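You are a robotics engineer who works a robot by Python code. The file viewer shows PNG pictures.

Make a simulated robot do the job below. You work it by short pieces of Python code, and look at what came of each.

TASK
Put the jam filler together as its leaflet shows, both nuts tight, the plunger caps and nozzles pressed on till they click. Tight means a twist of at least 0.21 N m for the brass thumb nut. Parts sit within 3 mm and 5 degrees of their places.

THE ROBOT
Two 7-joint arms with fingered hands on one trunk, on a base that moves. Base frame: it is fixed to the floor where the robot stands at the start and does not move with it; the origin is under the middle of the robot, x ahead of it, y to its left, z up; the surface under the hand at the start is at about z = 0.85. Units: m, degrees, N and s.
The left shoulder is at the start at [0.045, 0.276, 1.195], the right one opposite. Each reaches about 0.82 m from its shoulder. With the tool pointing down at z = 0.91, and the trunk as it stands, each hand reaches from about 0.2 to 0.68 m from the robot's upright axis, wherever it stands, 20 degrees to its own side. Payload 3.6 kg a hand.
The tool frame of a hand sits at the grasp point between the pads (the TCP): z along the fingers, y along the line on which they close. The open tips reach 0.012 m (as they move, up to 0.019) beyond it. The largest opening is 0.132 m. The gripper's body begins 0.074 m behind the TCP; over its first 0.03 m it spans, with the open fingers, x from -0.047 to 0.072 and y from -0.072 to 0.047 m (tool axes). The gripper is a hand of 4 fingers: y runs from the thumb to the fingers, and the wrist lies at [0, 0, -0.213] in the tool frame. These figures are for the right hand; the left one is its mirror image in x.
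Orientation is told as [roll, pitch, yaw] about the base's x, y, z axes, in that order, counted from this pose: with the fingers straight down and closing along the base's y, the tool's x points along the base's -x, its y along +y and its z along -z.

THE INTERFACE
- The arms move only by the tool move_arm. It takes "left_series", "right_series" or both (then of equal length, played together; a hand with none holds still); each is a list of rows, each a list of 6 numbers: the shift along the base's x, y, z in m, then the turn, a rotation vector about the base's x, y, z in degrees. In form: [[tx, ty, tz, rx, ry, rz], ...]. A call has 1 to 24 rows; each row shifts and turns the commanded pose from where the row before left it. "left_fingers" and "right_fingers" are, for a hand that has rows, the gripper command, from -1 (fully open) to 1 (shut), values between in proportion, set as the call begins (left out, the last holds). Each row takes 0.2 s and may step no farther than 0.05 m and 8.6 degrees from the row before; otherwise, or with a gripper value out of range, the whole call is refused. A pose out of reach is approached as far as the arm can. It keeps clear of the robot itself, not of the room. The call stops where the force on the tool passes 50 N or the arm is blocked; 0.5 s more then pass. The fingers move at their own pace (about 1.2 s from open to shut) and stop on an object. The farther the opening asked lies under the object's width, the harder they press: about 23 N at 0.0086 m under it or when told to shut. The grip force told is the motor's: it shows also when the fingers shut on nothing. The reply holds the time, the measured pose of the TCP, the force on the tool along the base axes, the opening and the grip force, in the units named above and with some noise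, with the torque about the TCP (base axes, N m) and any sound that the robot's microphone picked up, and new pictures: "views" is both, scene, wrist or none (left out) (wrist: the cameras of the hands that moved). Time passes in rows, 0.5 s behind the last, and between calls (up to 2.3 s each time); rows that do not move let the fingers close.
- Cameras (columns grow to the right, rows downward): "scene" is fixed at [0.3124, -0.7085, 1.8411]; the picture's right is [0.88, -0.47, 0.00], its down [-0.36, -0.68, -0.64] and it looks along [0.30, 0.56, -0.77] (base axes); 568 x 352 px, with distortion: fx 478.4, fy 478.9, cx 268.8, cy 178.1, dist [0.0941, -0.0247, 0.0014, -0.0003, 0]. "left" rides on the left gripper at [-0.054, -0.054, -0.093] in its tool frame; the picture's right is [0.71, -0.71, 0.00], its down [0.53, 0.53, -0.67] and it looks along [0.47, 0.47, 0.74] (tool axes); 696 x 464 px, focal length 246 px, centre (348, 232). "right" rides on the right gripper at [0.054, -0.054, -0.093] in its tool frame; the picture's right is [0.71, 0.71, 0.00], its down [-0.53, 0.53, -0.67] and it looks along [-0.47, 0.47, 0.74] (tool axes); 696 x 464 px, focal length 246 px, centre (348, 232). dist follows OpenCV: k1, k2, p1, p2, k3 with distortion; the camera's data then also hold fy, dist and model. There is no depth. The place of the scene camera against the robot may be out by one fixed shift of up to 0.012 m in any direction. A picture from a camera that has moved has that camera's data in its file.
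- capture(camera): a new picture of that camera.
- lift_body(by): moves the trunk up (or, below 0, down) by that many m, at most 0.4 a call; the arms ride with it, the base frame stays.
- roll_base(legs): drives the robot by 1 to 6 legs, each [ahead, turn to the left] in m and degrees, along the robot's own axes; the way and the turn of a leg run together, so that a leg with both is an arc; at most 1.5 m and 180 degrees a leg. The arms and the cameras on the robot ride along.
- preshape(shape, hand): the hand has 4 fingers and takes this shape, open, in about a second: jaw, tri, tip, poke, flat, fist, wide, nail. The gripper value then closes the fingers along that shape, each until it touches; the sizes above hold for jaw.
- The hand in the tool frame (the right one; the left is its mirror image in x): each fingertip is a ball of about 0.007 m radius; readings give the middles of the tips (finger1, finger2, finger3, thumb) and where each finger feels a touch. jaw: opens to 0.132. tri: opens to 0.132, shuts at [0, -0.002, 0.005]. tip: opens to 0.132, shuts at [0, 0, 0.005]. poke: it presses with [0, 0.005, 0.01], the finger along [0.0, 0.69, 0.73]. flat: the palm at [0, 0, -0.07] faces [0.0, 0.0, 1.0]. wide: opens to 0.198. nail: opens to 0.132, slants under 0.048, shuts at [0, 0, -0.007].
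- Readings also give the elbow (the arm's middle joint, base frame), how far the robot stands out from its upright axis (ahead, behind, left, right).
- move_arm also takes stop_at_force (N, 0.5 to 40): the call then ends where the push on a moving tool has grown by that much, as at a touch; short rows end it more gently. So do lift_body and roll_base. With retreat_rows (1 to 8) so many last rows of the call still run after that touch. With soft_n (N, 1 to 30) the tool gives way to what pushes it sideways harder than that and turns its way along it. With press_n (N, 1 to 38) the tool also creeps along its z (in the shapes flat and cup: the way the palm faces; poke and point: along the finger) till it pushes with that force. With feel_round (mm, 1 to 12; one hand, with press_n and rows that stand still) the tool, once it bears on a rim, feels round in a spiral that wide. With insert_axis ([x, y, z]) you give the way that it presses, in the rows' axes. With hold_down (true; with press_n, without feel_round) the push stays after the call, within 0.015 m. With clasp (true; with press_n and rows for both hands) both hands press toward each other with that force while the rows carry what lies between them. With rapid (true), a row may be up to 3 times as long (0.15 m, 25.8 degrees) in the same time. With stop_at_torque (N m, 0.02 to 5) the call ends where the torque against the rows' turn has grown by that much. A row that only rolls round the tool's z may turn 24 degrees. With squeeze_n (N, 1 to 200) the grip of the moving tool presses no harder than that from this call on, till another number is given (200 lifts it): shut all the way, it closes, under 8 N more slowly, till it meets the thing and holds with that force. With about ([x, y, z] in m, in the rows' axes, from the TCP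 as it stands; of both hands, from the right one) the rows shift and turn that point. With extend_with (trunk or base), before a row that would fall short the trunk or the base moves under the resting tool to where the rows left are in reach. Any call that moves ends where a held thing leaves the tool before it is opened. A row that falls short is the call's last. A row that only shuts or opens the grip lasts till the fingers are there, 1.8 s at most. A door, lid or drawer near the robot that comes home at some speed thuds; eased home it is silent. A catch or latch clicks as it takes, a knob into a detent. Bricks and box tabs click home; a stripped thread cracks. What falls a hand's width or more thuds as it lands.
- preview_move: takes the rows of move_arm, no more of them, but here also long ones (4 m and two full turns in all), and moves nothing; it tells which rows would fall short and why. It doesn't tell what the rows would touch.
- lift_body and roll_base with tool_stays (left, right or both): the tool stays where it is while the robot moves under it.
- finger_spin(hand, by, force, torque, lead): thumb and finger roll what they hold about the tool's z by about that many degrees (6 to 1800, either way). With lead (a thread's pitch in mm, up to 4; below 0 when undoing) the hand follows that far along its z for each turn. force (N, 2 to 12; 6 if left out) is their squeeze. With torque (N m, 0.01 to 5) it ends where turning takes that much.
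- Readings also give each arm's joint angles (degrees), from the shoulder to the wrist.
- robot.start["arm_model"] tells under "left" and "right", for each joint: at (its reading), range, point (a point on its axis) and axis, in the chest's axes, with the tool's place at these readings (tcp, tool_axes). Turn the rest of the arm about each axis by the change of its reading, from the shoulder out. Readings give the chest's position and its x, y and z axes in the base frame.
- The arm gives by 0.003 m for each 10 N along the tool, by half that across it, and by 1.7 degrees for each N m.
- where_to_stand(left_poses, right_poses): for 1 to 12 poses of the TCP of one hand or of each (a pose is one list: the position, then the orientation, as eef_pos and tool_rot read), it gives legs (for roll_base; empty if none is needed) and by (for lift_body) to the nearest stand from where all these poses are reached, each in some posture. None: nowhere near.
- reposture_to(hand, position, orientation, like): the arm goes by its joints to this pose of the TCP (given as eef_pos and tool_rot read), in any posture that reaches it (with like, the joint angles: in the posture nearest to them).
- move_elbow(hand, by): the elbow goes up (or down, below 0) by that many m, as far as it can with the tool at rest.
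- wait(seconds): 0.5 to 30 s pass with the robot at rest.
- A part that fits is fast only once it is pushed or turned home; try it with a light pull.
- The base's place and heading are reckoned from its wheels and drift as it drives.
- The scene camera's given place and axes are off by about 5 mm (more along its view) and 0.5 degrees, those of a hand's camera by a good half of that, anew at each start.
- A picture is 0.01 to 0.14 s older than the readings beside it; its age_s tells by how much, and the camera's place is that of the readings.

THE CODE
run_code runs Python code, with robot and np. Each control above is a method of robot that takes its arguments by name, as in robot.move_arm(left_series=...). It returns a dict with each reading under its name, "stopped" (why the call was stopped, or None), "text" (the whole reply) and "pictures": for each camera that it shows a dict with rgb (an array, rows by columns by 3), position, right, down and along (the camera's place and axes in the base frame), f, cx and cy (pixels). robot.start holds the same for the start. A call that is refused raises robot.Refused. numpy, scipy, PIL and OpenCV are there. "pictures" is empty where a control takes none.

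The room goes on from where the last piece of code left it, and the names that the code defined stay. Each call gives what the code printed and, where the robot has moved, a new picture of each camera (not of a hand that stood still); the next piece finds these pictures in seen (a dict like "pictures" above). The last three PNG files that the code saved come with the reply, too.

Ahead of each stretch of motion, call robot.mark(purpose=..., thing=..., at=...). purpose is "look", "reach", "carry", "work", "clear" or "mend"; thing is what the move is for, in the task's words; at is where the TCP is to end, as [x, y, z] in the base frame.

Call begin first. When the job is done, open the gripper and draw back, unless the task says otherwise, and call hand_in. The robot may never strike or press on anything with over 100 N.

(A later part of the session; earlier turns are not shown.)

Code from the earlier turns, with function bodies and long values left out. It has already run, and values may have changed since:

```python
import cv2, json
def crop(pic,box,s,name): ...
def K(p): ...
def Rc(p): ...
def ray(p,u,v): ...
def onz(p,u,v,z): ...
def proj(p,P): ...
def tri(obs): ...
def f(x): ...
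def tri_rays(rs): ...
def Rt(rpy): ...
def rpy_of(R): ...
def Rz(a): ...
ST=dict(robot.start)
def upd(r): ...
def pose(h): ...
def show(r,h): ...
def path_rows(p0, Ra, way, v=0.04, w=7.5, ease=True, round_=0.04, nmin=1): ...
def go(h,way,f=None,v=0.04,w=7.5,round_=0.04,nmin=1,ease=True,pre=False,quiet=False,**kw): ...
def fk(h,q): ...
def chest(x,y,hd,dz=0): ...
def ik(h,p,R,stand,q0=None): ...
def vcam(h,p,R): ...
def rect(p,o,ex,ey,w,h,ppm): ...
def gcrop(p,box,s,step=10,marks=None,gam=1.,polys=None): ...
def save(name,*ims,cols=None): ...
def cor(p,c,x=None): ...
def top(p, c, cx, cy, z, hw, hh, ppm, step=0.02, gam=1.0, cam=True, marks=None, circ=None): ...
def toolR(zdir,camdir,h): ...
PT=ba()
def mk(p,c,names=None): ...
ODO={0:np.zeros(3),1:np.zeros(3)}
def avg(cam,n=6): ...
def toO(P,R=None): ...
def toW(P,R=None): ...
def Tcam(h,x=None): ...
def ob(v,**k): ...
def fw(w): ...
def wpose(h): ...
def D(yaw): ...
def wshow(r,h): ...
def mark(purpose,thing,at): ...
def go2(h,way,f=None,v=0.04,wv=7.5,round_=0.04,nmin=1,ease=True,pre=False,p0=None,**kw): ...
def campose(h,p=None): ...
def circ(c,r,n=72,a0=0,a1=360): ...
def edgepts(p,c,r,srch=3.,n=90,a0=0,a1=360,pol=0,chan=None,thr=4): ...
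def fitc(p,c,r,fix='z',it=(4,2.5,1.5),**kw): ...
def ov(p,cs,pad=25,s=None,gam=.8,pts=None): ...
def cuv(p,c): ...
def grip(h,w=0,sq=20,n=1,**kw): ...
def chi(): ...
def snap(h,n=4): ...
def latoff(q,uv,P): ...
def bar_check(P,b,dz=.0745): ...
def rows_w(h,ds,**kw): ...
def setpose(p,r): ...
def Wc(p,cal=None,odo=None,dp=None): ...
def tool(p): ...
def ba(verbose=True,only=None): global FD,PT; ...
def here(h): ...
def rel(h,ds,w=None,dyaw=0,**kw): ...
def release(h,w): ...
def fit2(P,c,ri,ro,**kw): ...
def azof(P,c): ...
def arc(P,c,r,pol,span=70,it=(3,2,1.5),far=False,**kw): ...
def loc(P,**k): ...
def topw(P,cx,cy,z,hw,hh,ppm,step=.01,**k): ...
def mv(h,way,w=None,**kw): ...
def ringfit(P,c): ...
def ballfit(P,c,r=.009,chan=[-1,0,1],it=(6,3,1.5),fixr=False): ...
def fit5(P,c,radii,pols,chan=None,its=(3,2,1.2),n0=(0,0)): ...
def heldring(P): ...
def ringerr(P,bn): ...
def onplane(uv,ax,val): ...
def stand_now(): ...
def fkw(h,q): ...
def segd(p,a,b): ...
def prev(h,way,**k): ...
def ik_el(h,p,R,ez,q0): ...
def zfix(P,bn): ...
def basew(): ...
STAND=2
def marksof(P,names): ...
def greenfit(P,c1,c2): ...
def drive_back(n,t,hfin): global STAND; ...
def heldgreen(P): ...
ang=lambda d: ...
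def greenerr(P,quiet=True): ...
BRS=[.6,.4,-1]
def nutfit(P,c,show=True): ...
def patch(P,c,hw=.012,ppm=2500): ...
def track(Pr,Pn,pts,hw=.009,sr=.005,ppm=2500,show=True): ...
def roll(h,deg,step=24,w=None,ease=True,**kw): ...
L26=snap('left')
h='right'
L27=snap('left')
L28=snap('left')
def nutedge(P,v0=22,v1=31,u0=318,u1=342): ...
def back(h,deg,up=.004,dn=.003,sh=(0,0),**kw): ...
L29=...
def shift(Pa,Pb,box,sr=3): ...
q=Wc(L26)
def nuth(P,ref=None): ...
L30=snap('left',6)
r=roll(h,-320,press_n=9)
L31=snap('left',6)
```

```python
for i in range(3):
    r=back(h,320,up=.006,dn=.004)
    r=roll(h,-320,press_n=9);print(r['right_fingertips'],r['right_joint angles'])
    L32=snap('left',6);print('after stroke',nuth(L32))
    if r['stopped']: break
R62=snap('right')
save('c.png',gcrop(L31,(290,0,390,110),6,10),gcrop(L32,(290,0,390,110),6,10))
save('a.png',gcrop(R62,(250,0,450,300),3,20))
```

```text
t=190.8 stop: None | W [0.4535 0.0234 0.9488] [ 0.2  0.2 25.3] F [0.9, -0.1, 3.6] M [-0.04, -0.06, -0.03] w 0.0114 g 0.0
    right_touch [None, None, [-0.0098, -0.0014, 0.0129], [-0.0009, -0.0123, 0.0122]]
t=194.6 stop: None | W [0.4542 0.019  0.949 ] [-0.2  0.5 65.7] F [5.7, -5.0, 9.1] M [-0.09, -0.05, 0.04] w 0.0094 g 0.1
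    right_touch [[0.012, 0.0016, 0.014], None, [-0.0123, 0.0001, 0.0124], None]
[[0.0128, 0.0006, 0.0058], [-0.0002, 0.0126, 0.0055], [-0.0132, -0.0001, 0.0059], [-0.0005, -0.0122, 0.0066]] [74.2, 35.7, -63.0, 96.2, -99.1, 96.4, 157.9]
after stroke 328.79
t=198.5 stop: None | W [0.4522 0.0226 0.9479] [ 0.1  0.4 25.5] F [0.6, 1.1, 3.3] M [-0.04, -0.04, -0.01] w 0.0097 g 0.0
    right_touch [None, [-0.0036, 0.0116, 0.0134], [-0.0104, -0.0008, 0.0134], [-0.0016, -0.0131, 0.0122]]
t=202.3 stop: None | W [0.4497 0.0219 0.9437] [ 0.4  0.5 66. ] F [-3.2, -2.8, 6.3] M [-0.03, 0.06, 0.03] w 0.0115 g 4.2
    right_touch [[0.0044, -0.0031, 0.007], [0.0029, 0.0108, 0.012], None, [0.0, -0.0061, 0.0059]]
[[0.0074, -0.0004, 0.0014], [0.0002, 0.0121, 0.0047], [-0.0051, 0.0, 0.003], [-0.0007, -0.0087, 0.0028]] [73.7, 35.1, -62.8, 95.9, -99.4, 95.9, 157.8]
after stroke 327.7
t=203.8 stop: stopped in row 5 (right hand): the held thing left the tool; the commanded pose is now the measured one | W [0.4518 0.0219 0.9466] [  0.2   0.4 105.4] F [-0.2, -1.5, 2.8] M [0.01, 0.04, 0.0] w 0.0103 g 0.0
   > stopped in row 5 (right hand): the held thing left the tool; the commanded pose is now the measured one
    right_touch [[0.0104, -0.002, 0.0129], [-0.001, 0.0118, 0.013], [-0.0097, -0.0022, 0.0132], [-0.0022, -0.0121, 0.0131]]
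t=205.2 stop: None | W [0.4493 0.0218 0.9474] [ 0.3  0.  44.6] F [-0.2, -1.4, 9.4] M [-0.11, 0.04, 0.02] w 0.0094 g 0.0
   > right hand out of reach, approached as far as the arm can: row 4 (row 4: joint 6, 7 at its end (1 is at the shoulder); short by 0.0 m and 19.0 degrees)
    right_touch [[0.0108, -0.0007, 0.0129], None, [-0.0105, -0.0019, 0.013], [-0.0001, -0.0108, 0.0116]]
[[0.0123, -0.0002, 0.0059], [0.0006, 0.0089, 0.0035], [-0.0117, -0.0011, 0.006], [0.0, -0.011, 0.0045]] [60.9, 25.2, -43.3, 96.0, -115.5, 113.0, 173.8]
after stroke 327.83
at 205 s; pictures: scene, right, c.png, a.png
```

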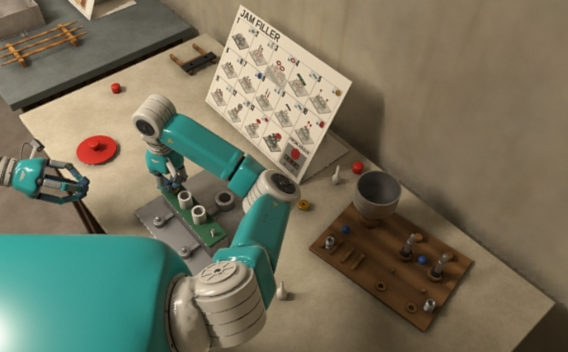

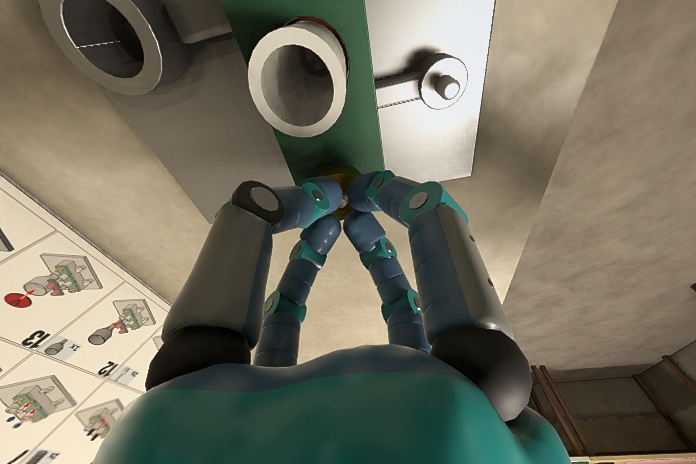

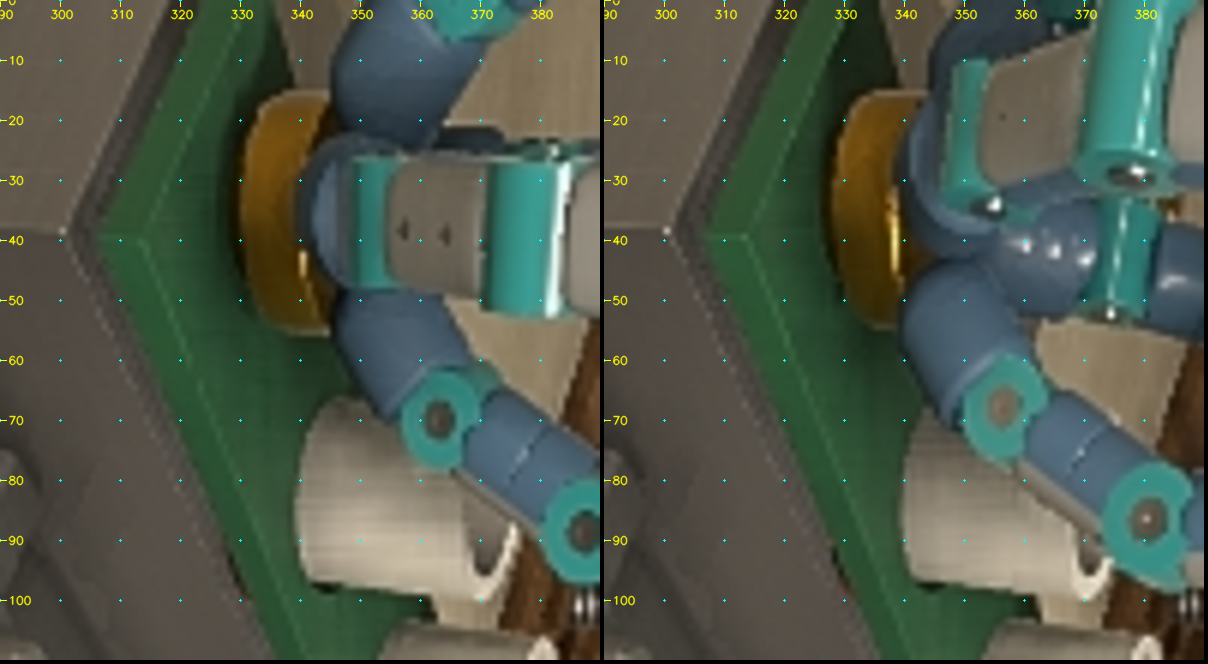

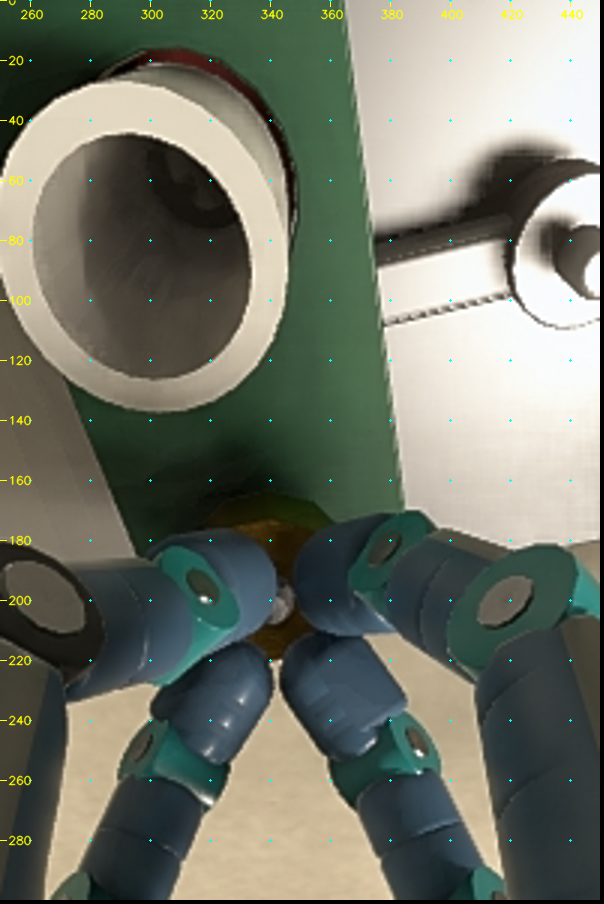

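```python
p,R=tool(R62);print(p)
q=Wc(R62)
ax=p+R[:,2]*(p[2]-0.9365);print(ax,proj(q,ax),onz(q,343.8,200.5,0.9365))
f=fit2(R62,np.r_[PT['b1'][:2],.951],.0111,.0149);print(f, f[0][:2]-PT['b1'][:2])
print(toW(*here(h))[0],toW(*here(h))[0])
save('a.png',gcrop(R62,(310,170,380,240),12,10,marks=proj(q,ax),gam=.7))
```

```text
[0.4499 0.0213 0.9469]
[0.4498 0.0213 0.9365] [[344.2476 206.4834]] [0.45   0.0177 0.9365]
(array([ 0.463, -0.034,  0.951]), array([ 0.4631, -0.034 ,  0.9506]), (np.float64(0.01481), np.float64(0.01107), 88, 90, 0.03, 0.03)) [-0.001  -0.0012]
[0.4499 0.0213 0.9469] [0.4499 0.0213 0.9469]
at 205 s; pictures: a.png
```

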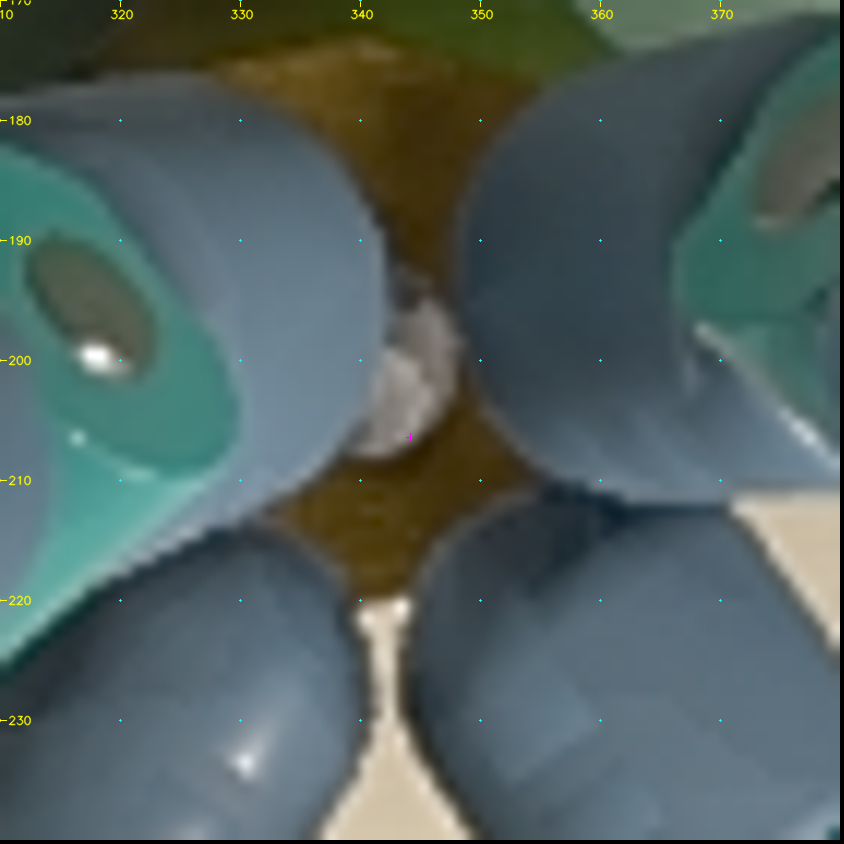

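```python
r=back(h,338,up=.007,dn=.0045,sh=(.002,-.0023),right_fingers=fw(0.013));print(r['right_fingertips'],r['right_joint angles'])
if not r['stopped']:
    r=roll(h,-320,press_n=8);print(r['right_fingertips'],r['right_joint angles'])
L33=snap('left',6);print('after stroke',nuth(L33))
R63=snap('right')
save('c.png',gcrop(L32,(290,0,390,110),6,10),gcrop(L33,(290,0,390,110),6,10))
p,R=tool(R63);ax=p+R[:,2]*(p[2]-0.9365)
save('a.png',gcrop(R63,(290,150,400,260),8,10,marks=proj(Wc(R63),ax),gam=.7))
```

```text
t=209.1 stop: None | W [0.453  0.0207 0.948 ] [ 0.4  0.4 22.7] F [-1.1, 0.5, 2.4] M [0.05, 0.02, 0.02] w 0.0125 g 0.1
    right_touch [[0.0123, -0.0024, 0.0133], None, [-0.0119, -0.0017, 0.0129], [-0.0032, -0.0136, 0.0128]]
[[0.012, 0.0002, 0.0052], [0.0004, 0.0142, 0.0047], [-0.012, 0.0003, 0.0053], [-0.0007, -0.0128, 0.0048]] [80.3, 38.8, -71.6, 97.3, -93.4, 88.3, -157.9]
t=212.9 stop: None | W [0.4526 0.0197 0.9459] [ 0.6  0.  63.1] F [-0.6, 0.8, 7.4] M [0.02, 0.03, 0.0] w 0.0125 g 0.2
    right_touch [[0.0117, -0.0018, 0.0133], None, [-0.0122, -0.0028, 0.0133], [0.0006, -0.0148, 0.0137]]
[[0.0124, 0.0003, 0.0048], [0.0004, 0.0142, 0.0047], [-0.012, 0.0003, 0.0053], [0.0003, -0.0142, 0.0056]] [72.3, 35.3, -60.6, 97.2, -100.9, 97.4, 160.6]
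after stroke 327.09
at 213 s; pictures: scene, right, c.png, a.png
```

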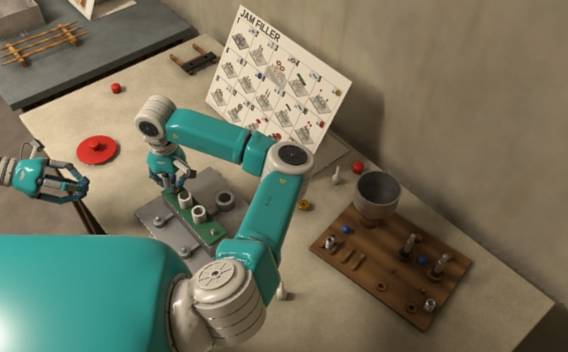

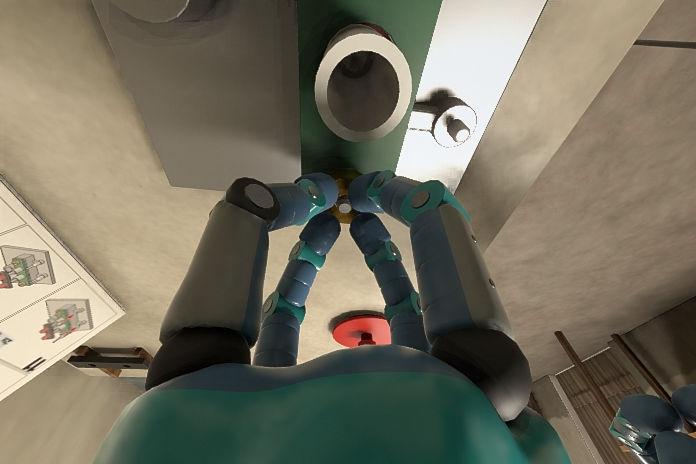

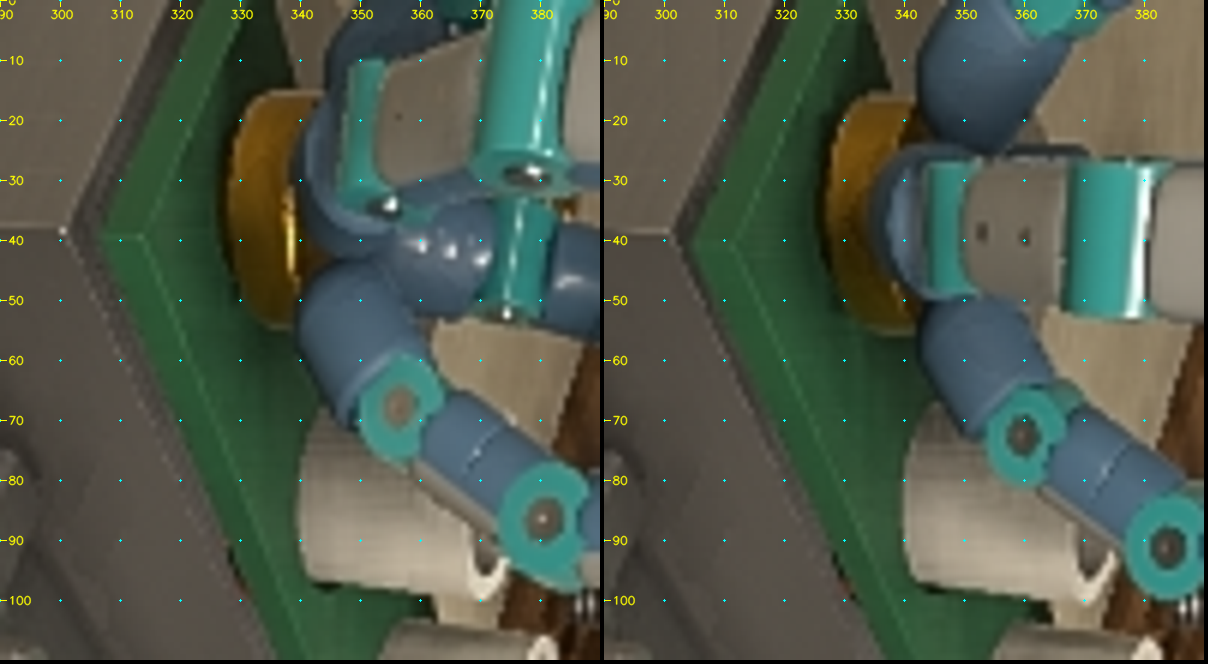

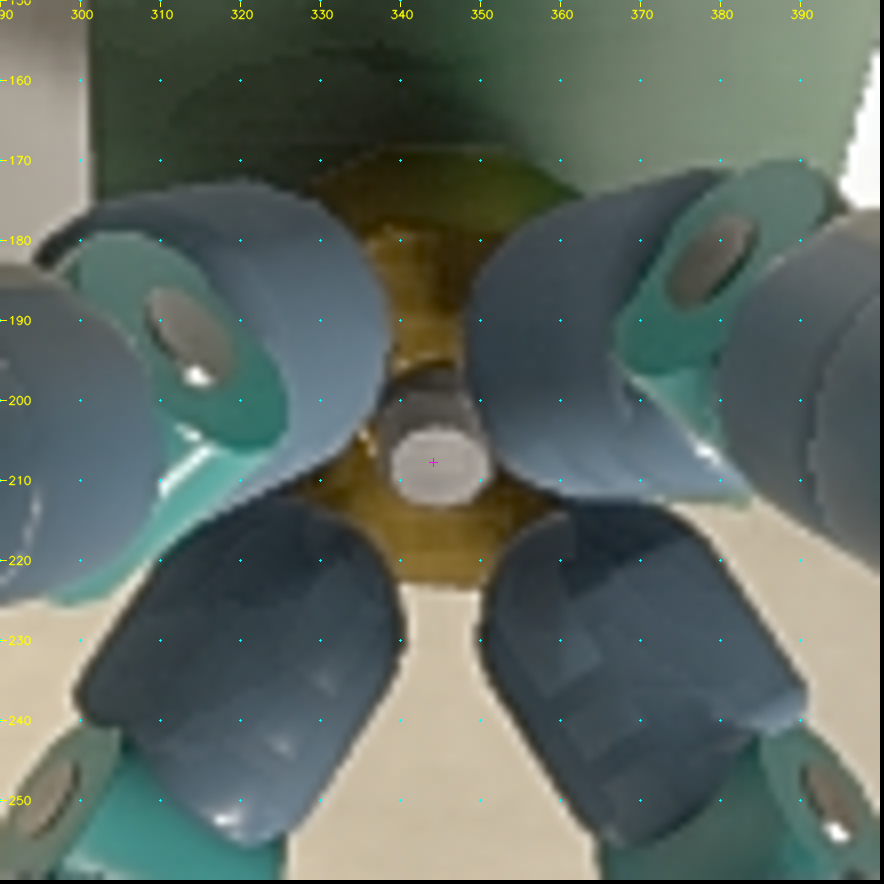

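```python
save('c.png',gcrop(L32,(290,0,390,180),5.5,10,gam=.7),gcrop(L33,(290,0,390,180),5.5,10,gam=.7))
S=avg('scene',8)
save('a.png',gcrop(S,(130,150,260,270),8,10))
for P in (L31,L32,L33):
    print(shift(L26,P,(285,28,302,50)),shift(L26,P,(304,30,320,52)),shift(L26,P,(330,72,350,102)),shift(L26,P,(345,135,375,165)))
```

```text
(array([ 0.   , -0.875]), 0.977) (array([ 0.   , -0.875]), 0.932) (array([ 0.125, -0.5  ]), 0.979) (array([ 0.125, -0.25 ]), 0.97)
(array([ 0.125, -1.   ]), 0.963) (array([ 0.  , -1.25]), 0.898) (array([ 0.375, -0.5  ]), 0.94) (array([ 0.125, -0.625]), 0.966)
(array([-0.125, -0.625]), 0.902) (array([-1.25,  0.75]), 0.698) (array([0.5, 0. ]), 0.95) (array([3.   , 0.125]), 0.893)
at 213 s; pictures: c.png, a.png
```

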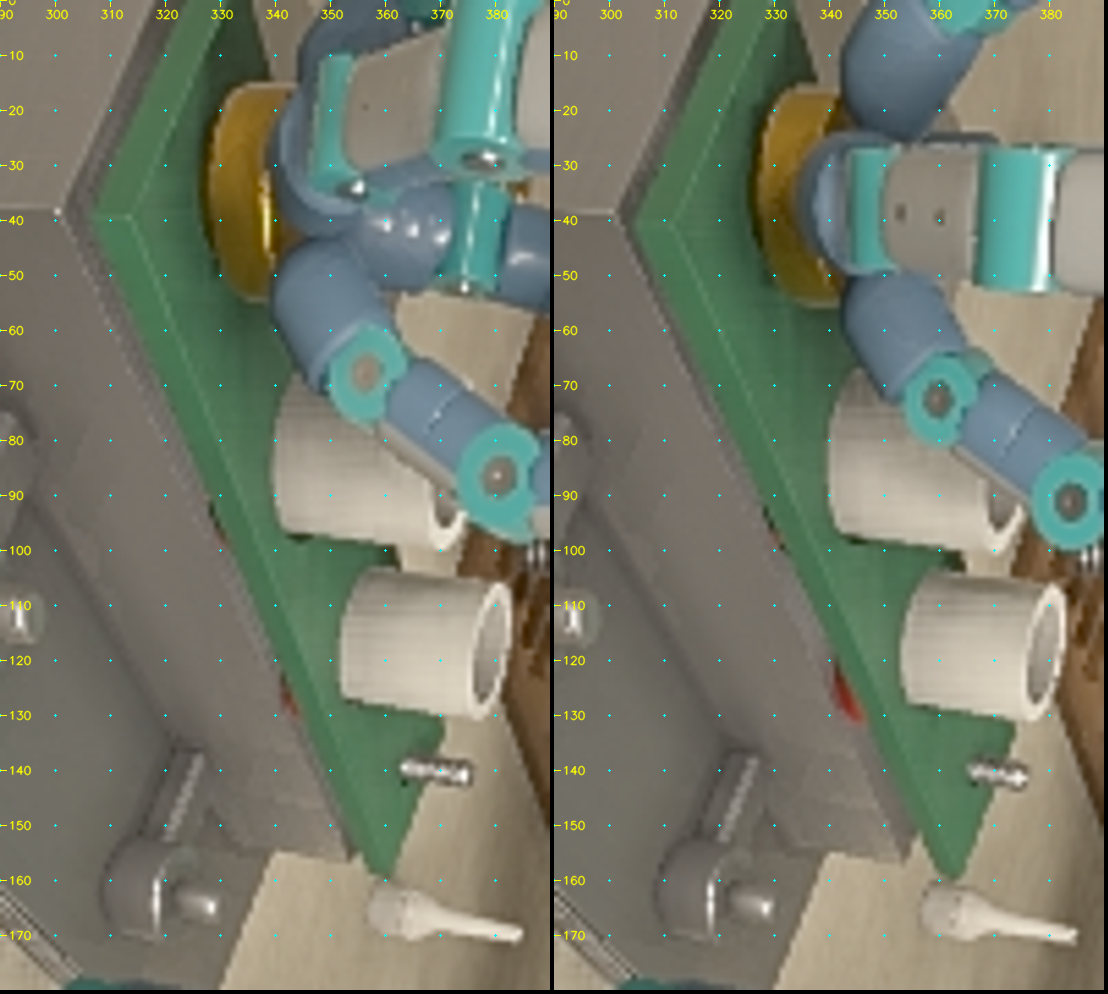

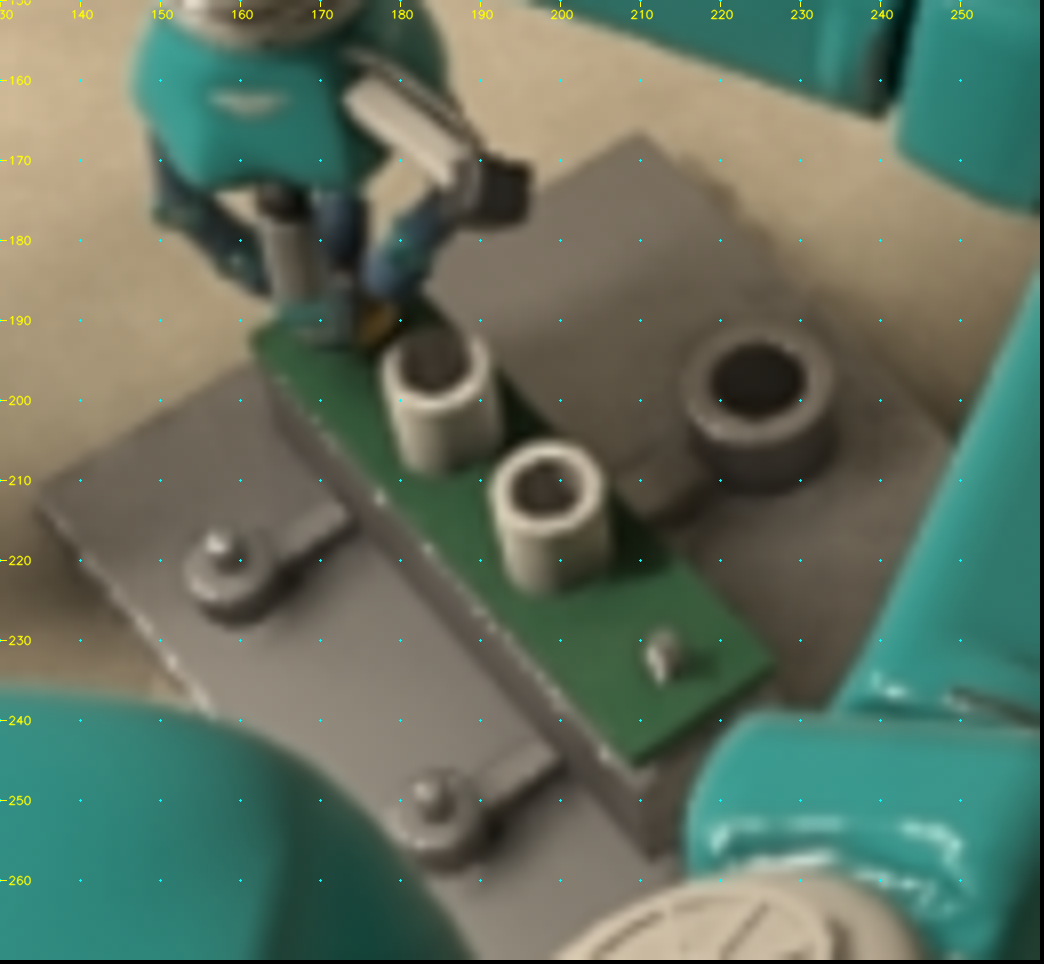

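```python
mark('mend','brass nut on the left stud, backed off till the plate lies flat',[0.4532,0.0199,0.947])
r=roll(h,320,press_n=8);print(r['right_fingertips'],r['right_joint angles'])
L34=snap('left',6);print('after stroke',nuth(L34))
for P in (L32,L33,L34):
    print(shift(L26,P,(285,28,302,50)),shift(L26,P,(304,30,320,52)),shift(L26,P,(330,72,350,102)),shift(L26,P,(350,148,368,162),5))
save('c.png',gcrop(L32,(290,0,390,180),5.5,10,gam=.7),gcrop(L34,(290,0,390,180),5.5,10,gam=.7))
```

```text
t=216.8 stop: None | W [0.4525 0.02   0.9462] [ 0.5  0.3 22.5] F [-0.8, -1.5, 6.4] M [-0.02, -0.03, -0.03] w 0.0136 g 0.0
    right_touch [[0.0133, -0.0023, 0.0132], [-0.001, 0.0126, 0.013], [-0.0129, -0.0016, 0.0124], None]
[[0.0139, -0.0007, 0.0055], [0.0004, 0.0142, 0.0047], [-0.012, 0.0003, 0.0053], [0.0006, -0.0136, 0.005]] [81.1, 39.2, -72.7, 97.7, -93.0, 87.4, -157.5]
after stroke 327.78
(array([ 0.125, -1.   ]), 0.963) (array([ 0.  , -1.25]), 0.898) (array([ 0.375, -0.5  ]), 0.94) (array([ 0.25, -0.5 ]), 0.977)
(array([-0.125, -0.625]), 0.902) (array([-1.25,  0.75]), 0.698) (array([0.5, 0. ]), 0.95) (array([ 3.125, -0.375]), 0.86)
(array([ 0.125, -0.75 ]), 0.929) (array([ 0.125, -0.75 ]), 0.892) (array([ 0.375, -0.125]), 0.944) (array([ 0.25, -0.25]), 0.981)
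at 217 s; pictures: scene, right, c.png
```

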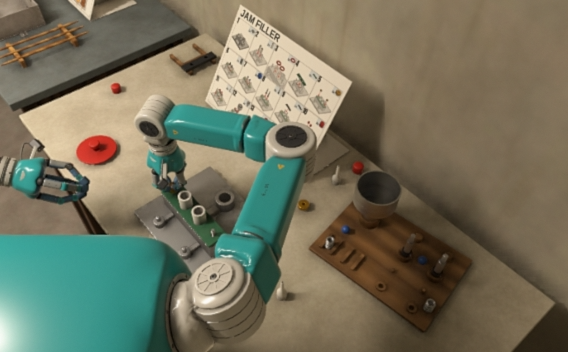

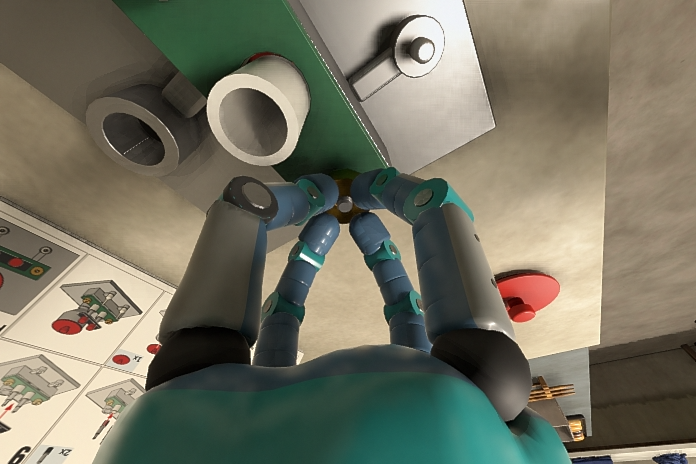

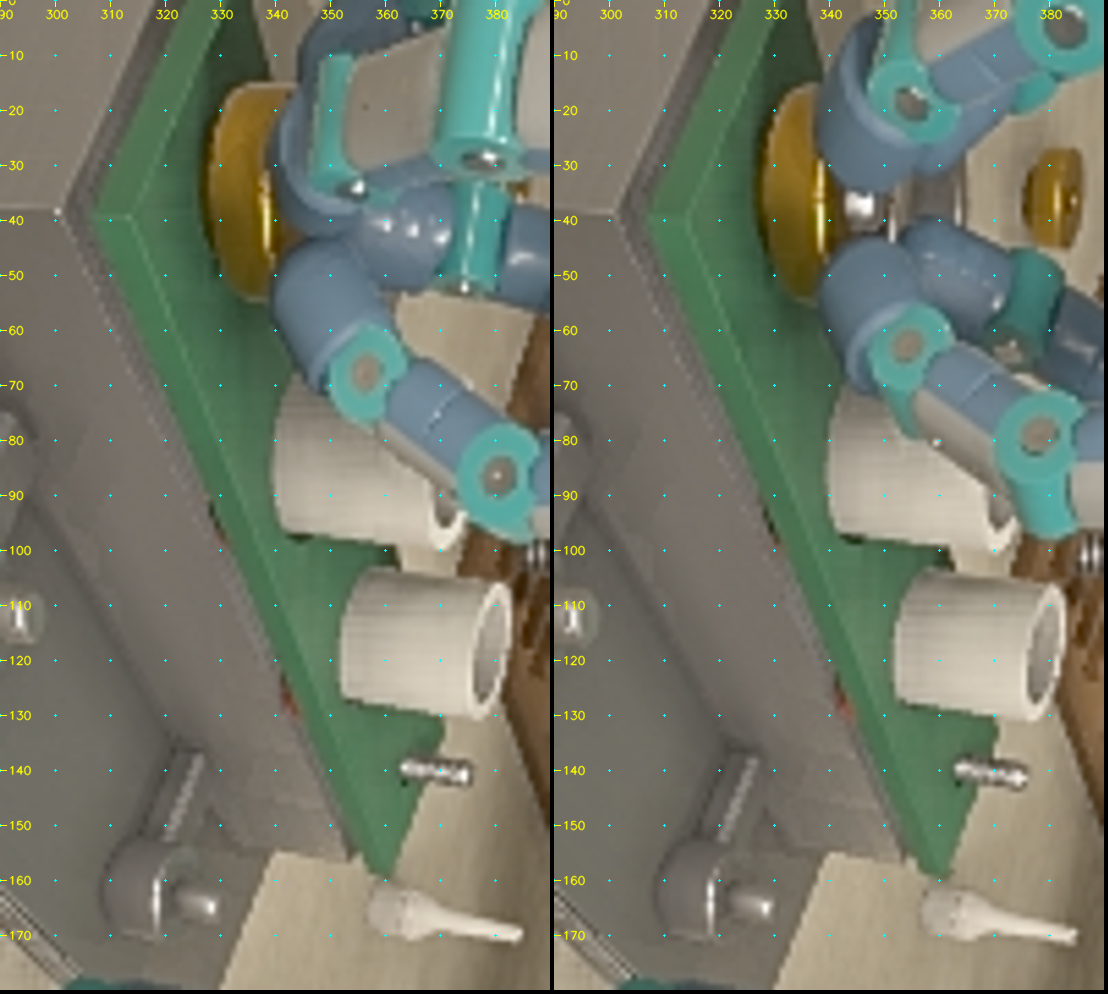

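```python
print(PT['nut2'])
q0=ST['right_joint angles']
for P_ in ([0.7314,-0.1317,0.87],[0.4858,-0.1406,0.945]):
    for y in (326,):
        print(ik(h,np.array(P_),D(y),stand_now(),q0))
way=[([0.4525,0.02,0.995],D(22.5)),([0.70,-0.118,0.995],D(330)),([0.7314,-0.1317,0.925],D(326))]
mv(h,way,pre=True)
save('c.png',gcrop(L34,(365,20,400,55),25,5,gam=.7))
```

```text
[ 0.7313 -0.1317  0.8643]
(array([  59.4885,   79.8632,  -74.1612,  101.9375,  -92.3812,   70.2538, -137.9152]), np.float64(0.0015591743269552899))
(array([ 73.2533,  63.7561, -72.0864, 137.1407, -94.5193,  84.9147, -84.7968]), np.float64(0.00017943945379282828))
12 rows; every row is in reach
at 217 s; pictures: scene, c.png
```

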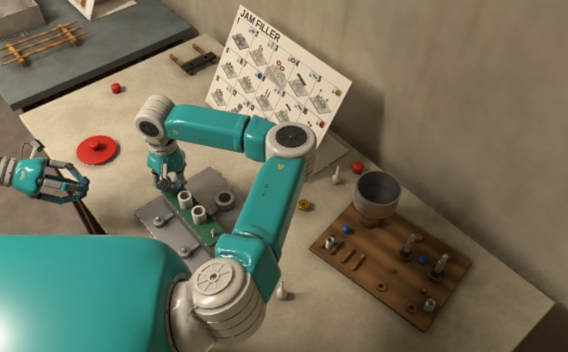

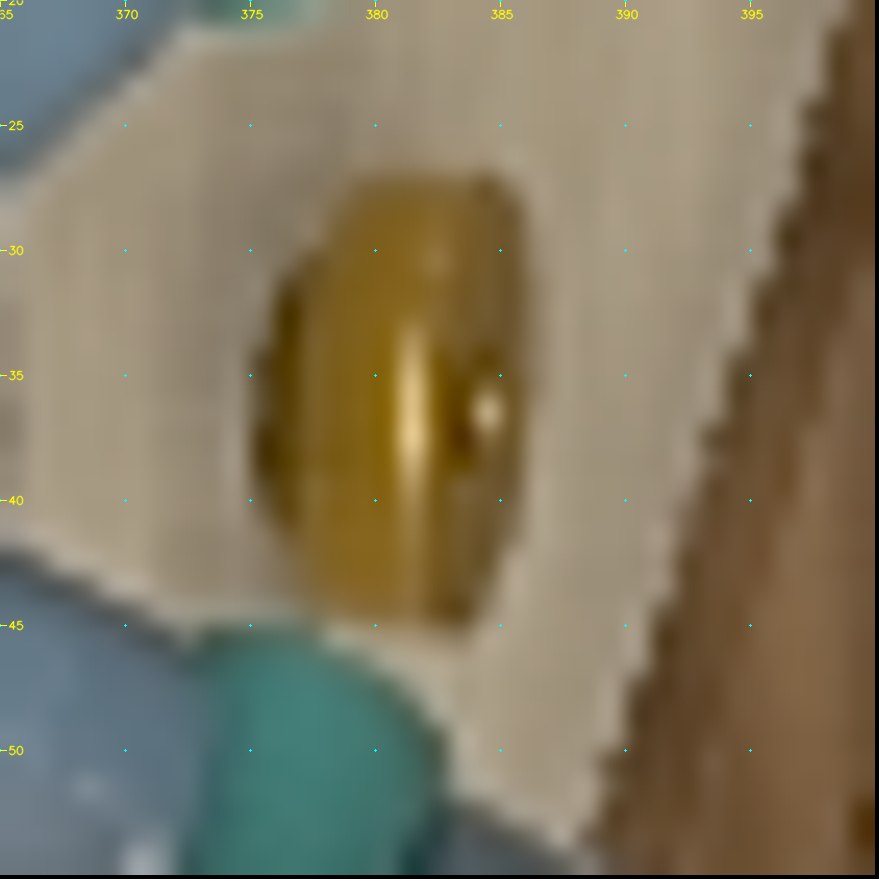

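```python
mark('reach','second brass nut',[0.7314,-0.1317,0.866])
way=[([0.4525,0.02,0.995],D(22.5)),([0.70,-0.118,0.995],D(330)),([0.7314,-0.1317,0.915],D(326))]
r=mv(h,way,w=0.046);print(r['right_joint angles'],r['right_elbow'],r['right_fingertips'])
R64=snap('right');L35=snap('left')
print(tool(R64)[0])
save('a.png',gcrop(R64,(270,110,430,260),6,10,marks=marksof(R64,['nut2'])))
save('c.png',gcrop(L35,(290,0,420,180),5.5,10,gam=.8))
```

```text
t=219.5 stop: None | W [ 0.7334 -0.1335  0.913 ] [ -0.2  -0.1 -33.9] F [0.5, -0.1, 0.3] M [-0.04, -0.03, 0.01] w 0.0458 g 0.0
[63.3, 79.3, -70.3, 98.5, -88.9, 77.1, -142.4] [0.7388, -0.395, 1.1936] [[0.0293, 0.0004, 0.0051], [-0.0001, 0.03, 0.0055], [-0.0287, 0.0, 0.0046], [0.0007, -0.0299, 0.0053]]
[ 0.7331 -0.1332  0.9124]
at 220 s; pictures: scene, right, a.png, c.png
```

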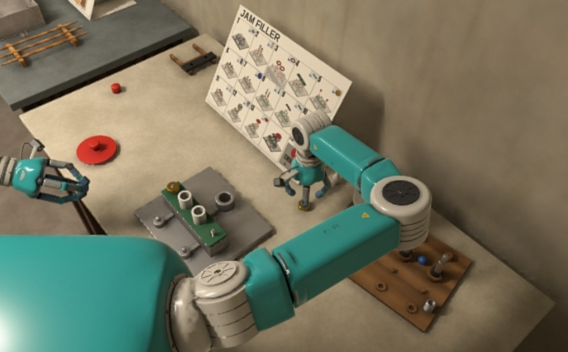

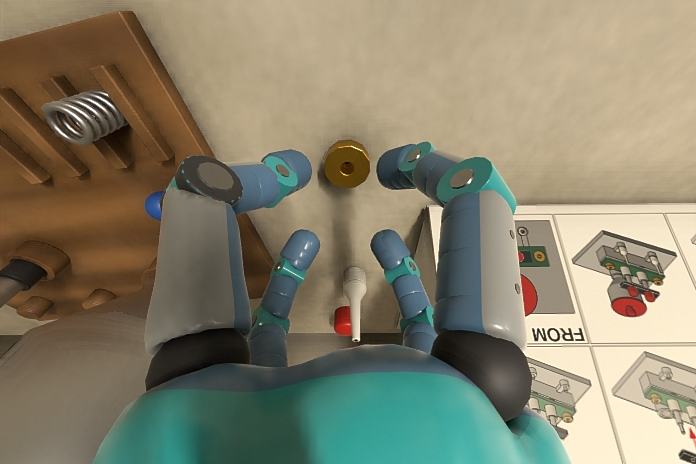

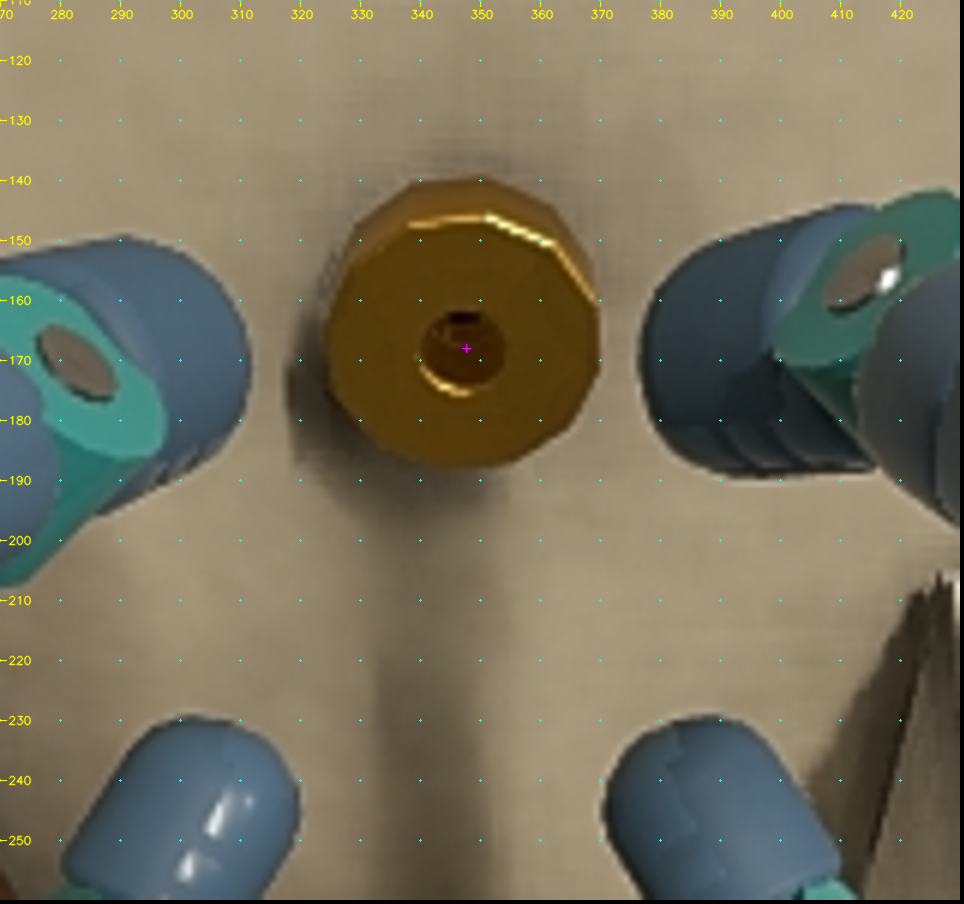

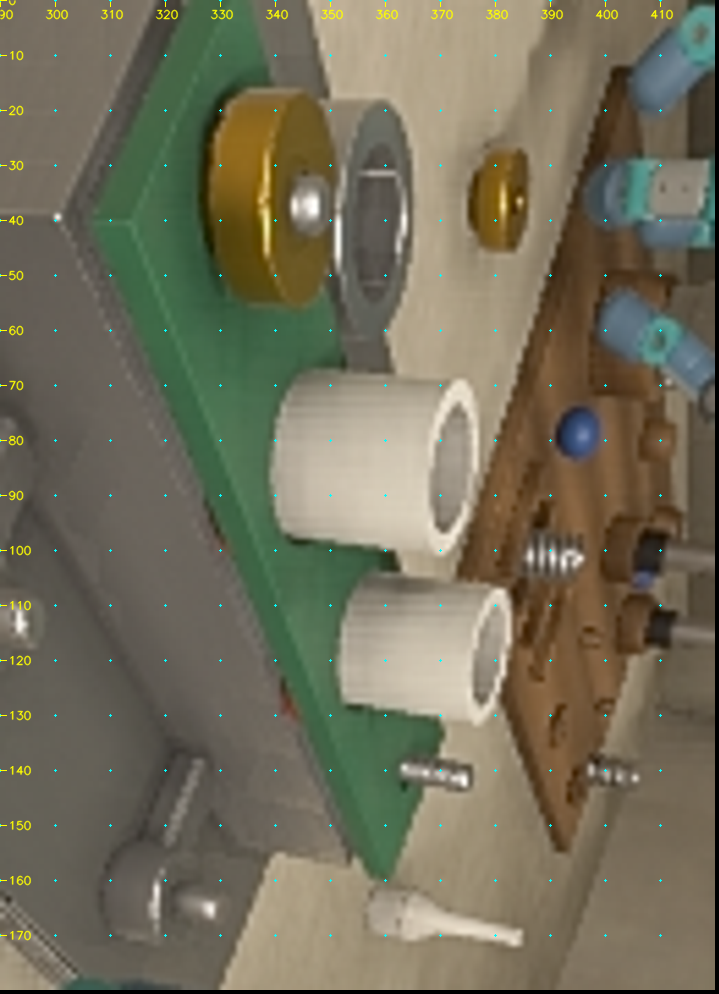

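```python
c0=onz(Wc(R64),347.2,168.3,0.866);print(c0)
az=azof(R64,c0)+180
for z in (0.863,0.866,0.869):
    c0=onz(Wc(R64),347.2,168.3,z)
    print(fitc(R64,c0,.01374,fix='z',pol=-1,a0=az-110,a1=az+110,chan=BRS,it=(4,2.5,1.5)))
print(fitc(R64,c0,.01374,fix='r',pol=-1,a0=az-110,a1=az+110,chan=BRS,it=(4,2.5,1.5)))
print(tri([(Wc(R64),347.2,168.3),(Wc(L35),383.7,36.7)]) if True else '')
```

```text
[ 0.7305 -0.1322  0.866 ]
(array([ 0.7321, -0.1321,  0.863 ]), np.float64(0.01399672689709257), 90, 0.08)
(array([ 0.7306, -0.1323,  0.866 ]), np.float64(0.013691660663323692), 90, 0.07)
(array([ 0.7291, -0.1326,  0.869 ]), np.float64(0.01339343083966616), 90, 0.07)
(array([ 0.7308, -0.1323,  0.8656]), 0.01374, 90, 0.08)
(array([ 0.7316, -0.1321,  0.8638]), [[-0.1, -0.2], [0.0, -0.1]])
at 220 s; pictures: none, as the robot has not moved
```

```python
p,R=tool(R64);d=np.array([0.7309,-0.1323,0.8672])-p
r=rows_w(h,[d*[.5,.5,.2],d*[.5,.5,.35],d*[0,0,.28],d*[0,0,.12],d*[0,0,.05]],w=0.040)
R65=snap('right');p,R=tool(R65);print(p)
c=fitc(R65,[0.7309,-0.1323,0.8652],.00415,fix='zr',pol=1,it=(3,2,1.5));print(c)
az=azof(R65,c[0])+180
print(fitc(R65,[0.7309,-0.1323,0.8652],.01374,fix='r',pol=-1,a0=az-100,a1=az+100,chan=BRS,it=(4,2.5,1.5)))
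save('a.png',gcrop(R65,(270,140,430,280),6,10,marks=proj(Wc(R65),p+R[:,2]*(p[2]-.8652))))
```

```text
t=220.9 stop: None | W [ 0.7293 -0.1309  0.8668] [ -0.2  -0.1 -33.9] F [-0.3, 0.3, 1.0] M [0.0, 0.04, 0.0] w 0.0398 g 0.0
[ 0.7293 -0.1315  0.8662]
(array([ 0.7296, -0.1319,  0.8652]), 0.00415, 90, 0.11)
(array([ 0.7281, -0.1323,  0.8669]), 0.01374, 90, 0.13)
at 221 s; pictures: scene, right, a.png
```

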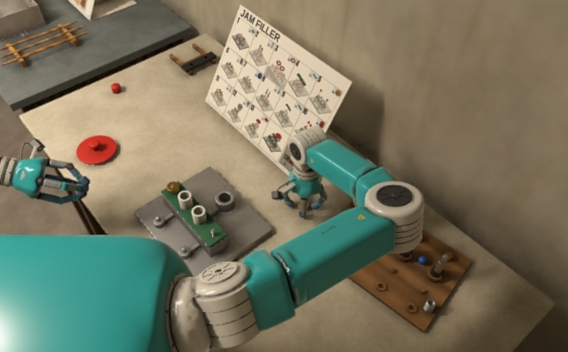

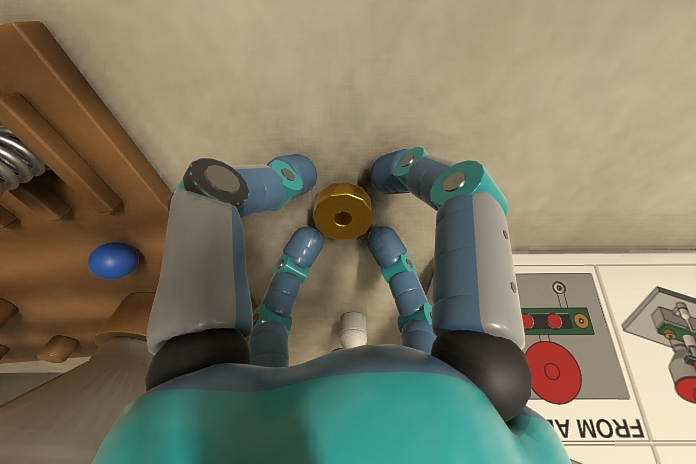

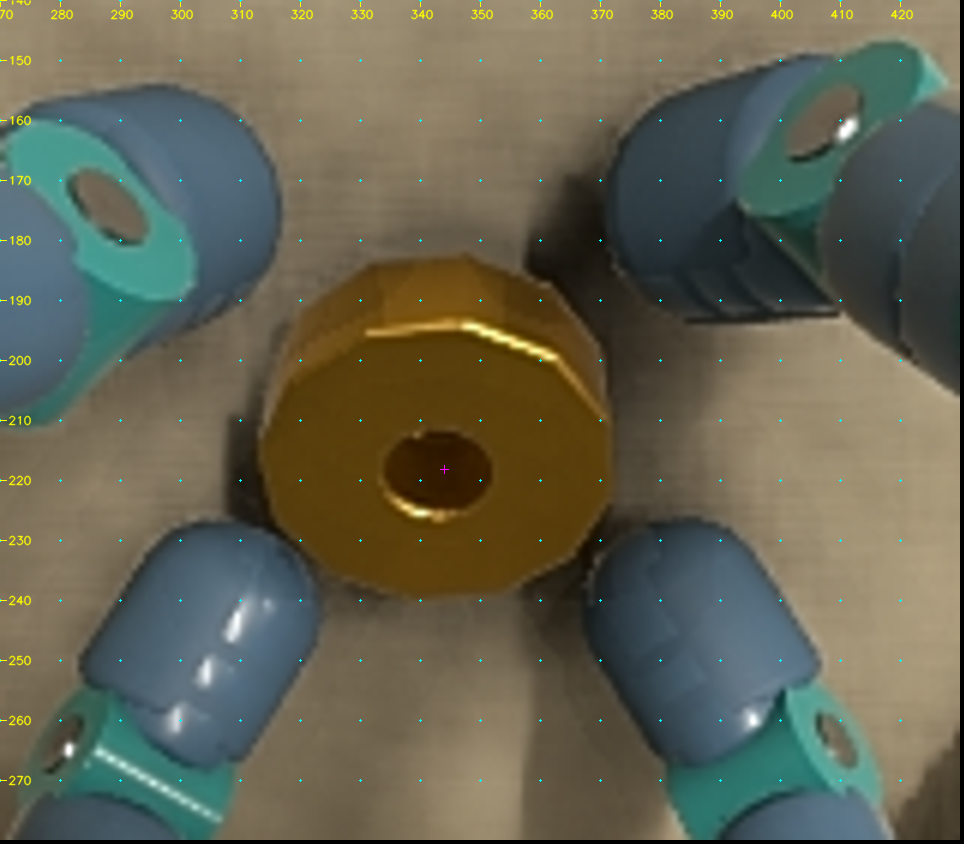

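```python
r=grip(h,0,10);print(r['right_fingertips'])
R66=snap('right');p,R=tool(R66);print(p)
save('a.png',gcrop(R66,(270,140,430,280),6,10,marks=proj(Wc(R66),p)))
way=[([0.7293,-0.1315,0.93],D(326)),([0.60,-0.135,0.99],D(340)),([0.4858,-0.1406,0.985],D(356))]
mv(h,way,pre=True)
for y in (326,356,11,26,56): print(y,ik(h,np.array([0.4858,-0.1406,0.945]),D(y),stand_now(),r['right_joint angles']))
```

```text
t=222.2 stop: None | W [ 0.7293 -0.1309  0.8668] [ -0.   -0.1 -33.8] F [0.0, -0.4, -0.2] M [0.02, -0.02, -0.01] w 0.0222 g 7.2
    right_touch [[0.0129, 0.0013, 0.005], [-0.0006, 0.014, 0.0055], [-0.0137, -0.0003, 0.0052], [0.0009, -0.0135, 0.0051]]
[[0.0176, -0.0011, 0.005], [-0.0001, 0.019, 0.0046], [-0.0187, -0.0003, 0.0043], [0.0001, -0.0181, 0.0052]]
[ 0.7293 -0.1314  0.8662]
9 rows; every row is in reach
326 (array([ 72.9381,  63.6942, -71.5612, 137.1489, -94.4527,  85.2803, -84.8262]), np.float64(0.0001350137895918572))
356 (array([  72.9387,   63.693 ,  -71.5612,  137.1445,  -94.4521,   85.2803, -114.8295]), np.float64(0.0001350020257988978))
11 (array([  72.9393,   63.6917,  -71.5614,  137.1423,  -94.4519,   85.2804, -129.8302]), np.float64(0.00013499697805430483))
26 (array([  72.94  ,   63.6898,  -71.5617,  137.1404,  -94.4517,   85.2806, -144.8303]), np.float64(0.0001349931740301974))
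56 (array([ 118.5694,   57.6138, -124.3829,  138.3359,  -90.2595,   47.8454, -169.    ]), np.float64(7.0068861247433265))
at 222 s; pictures: scene, right, a.png
```

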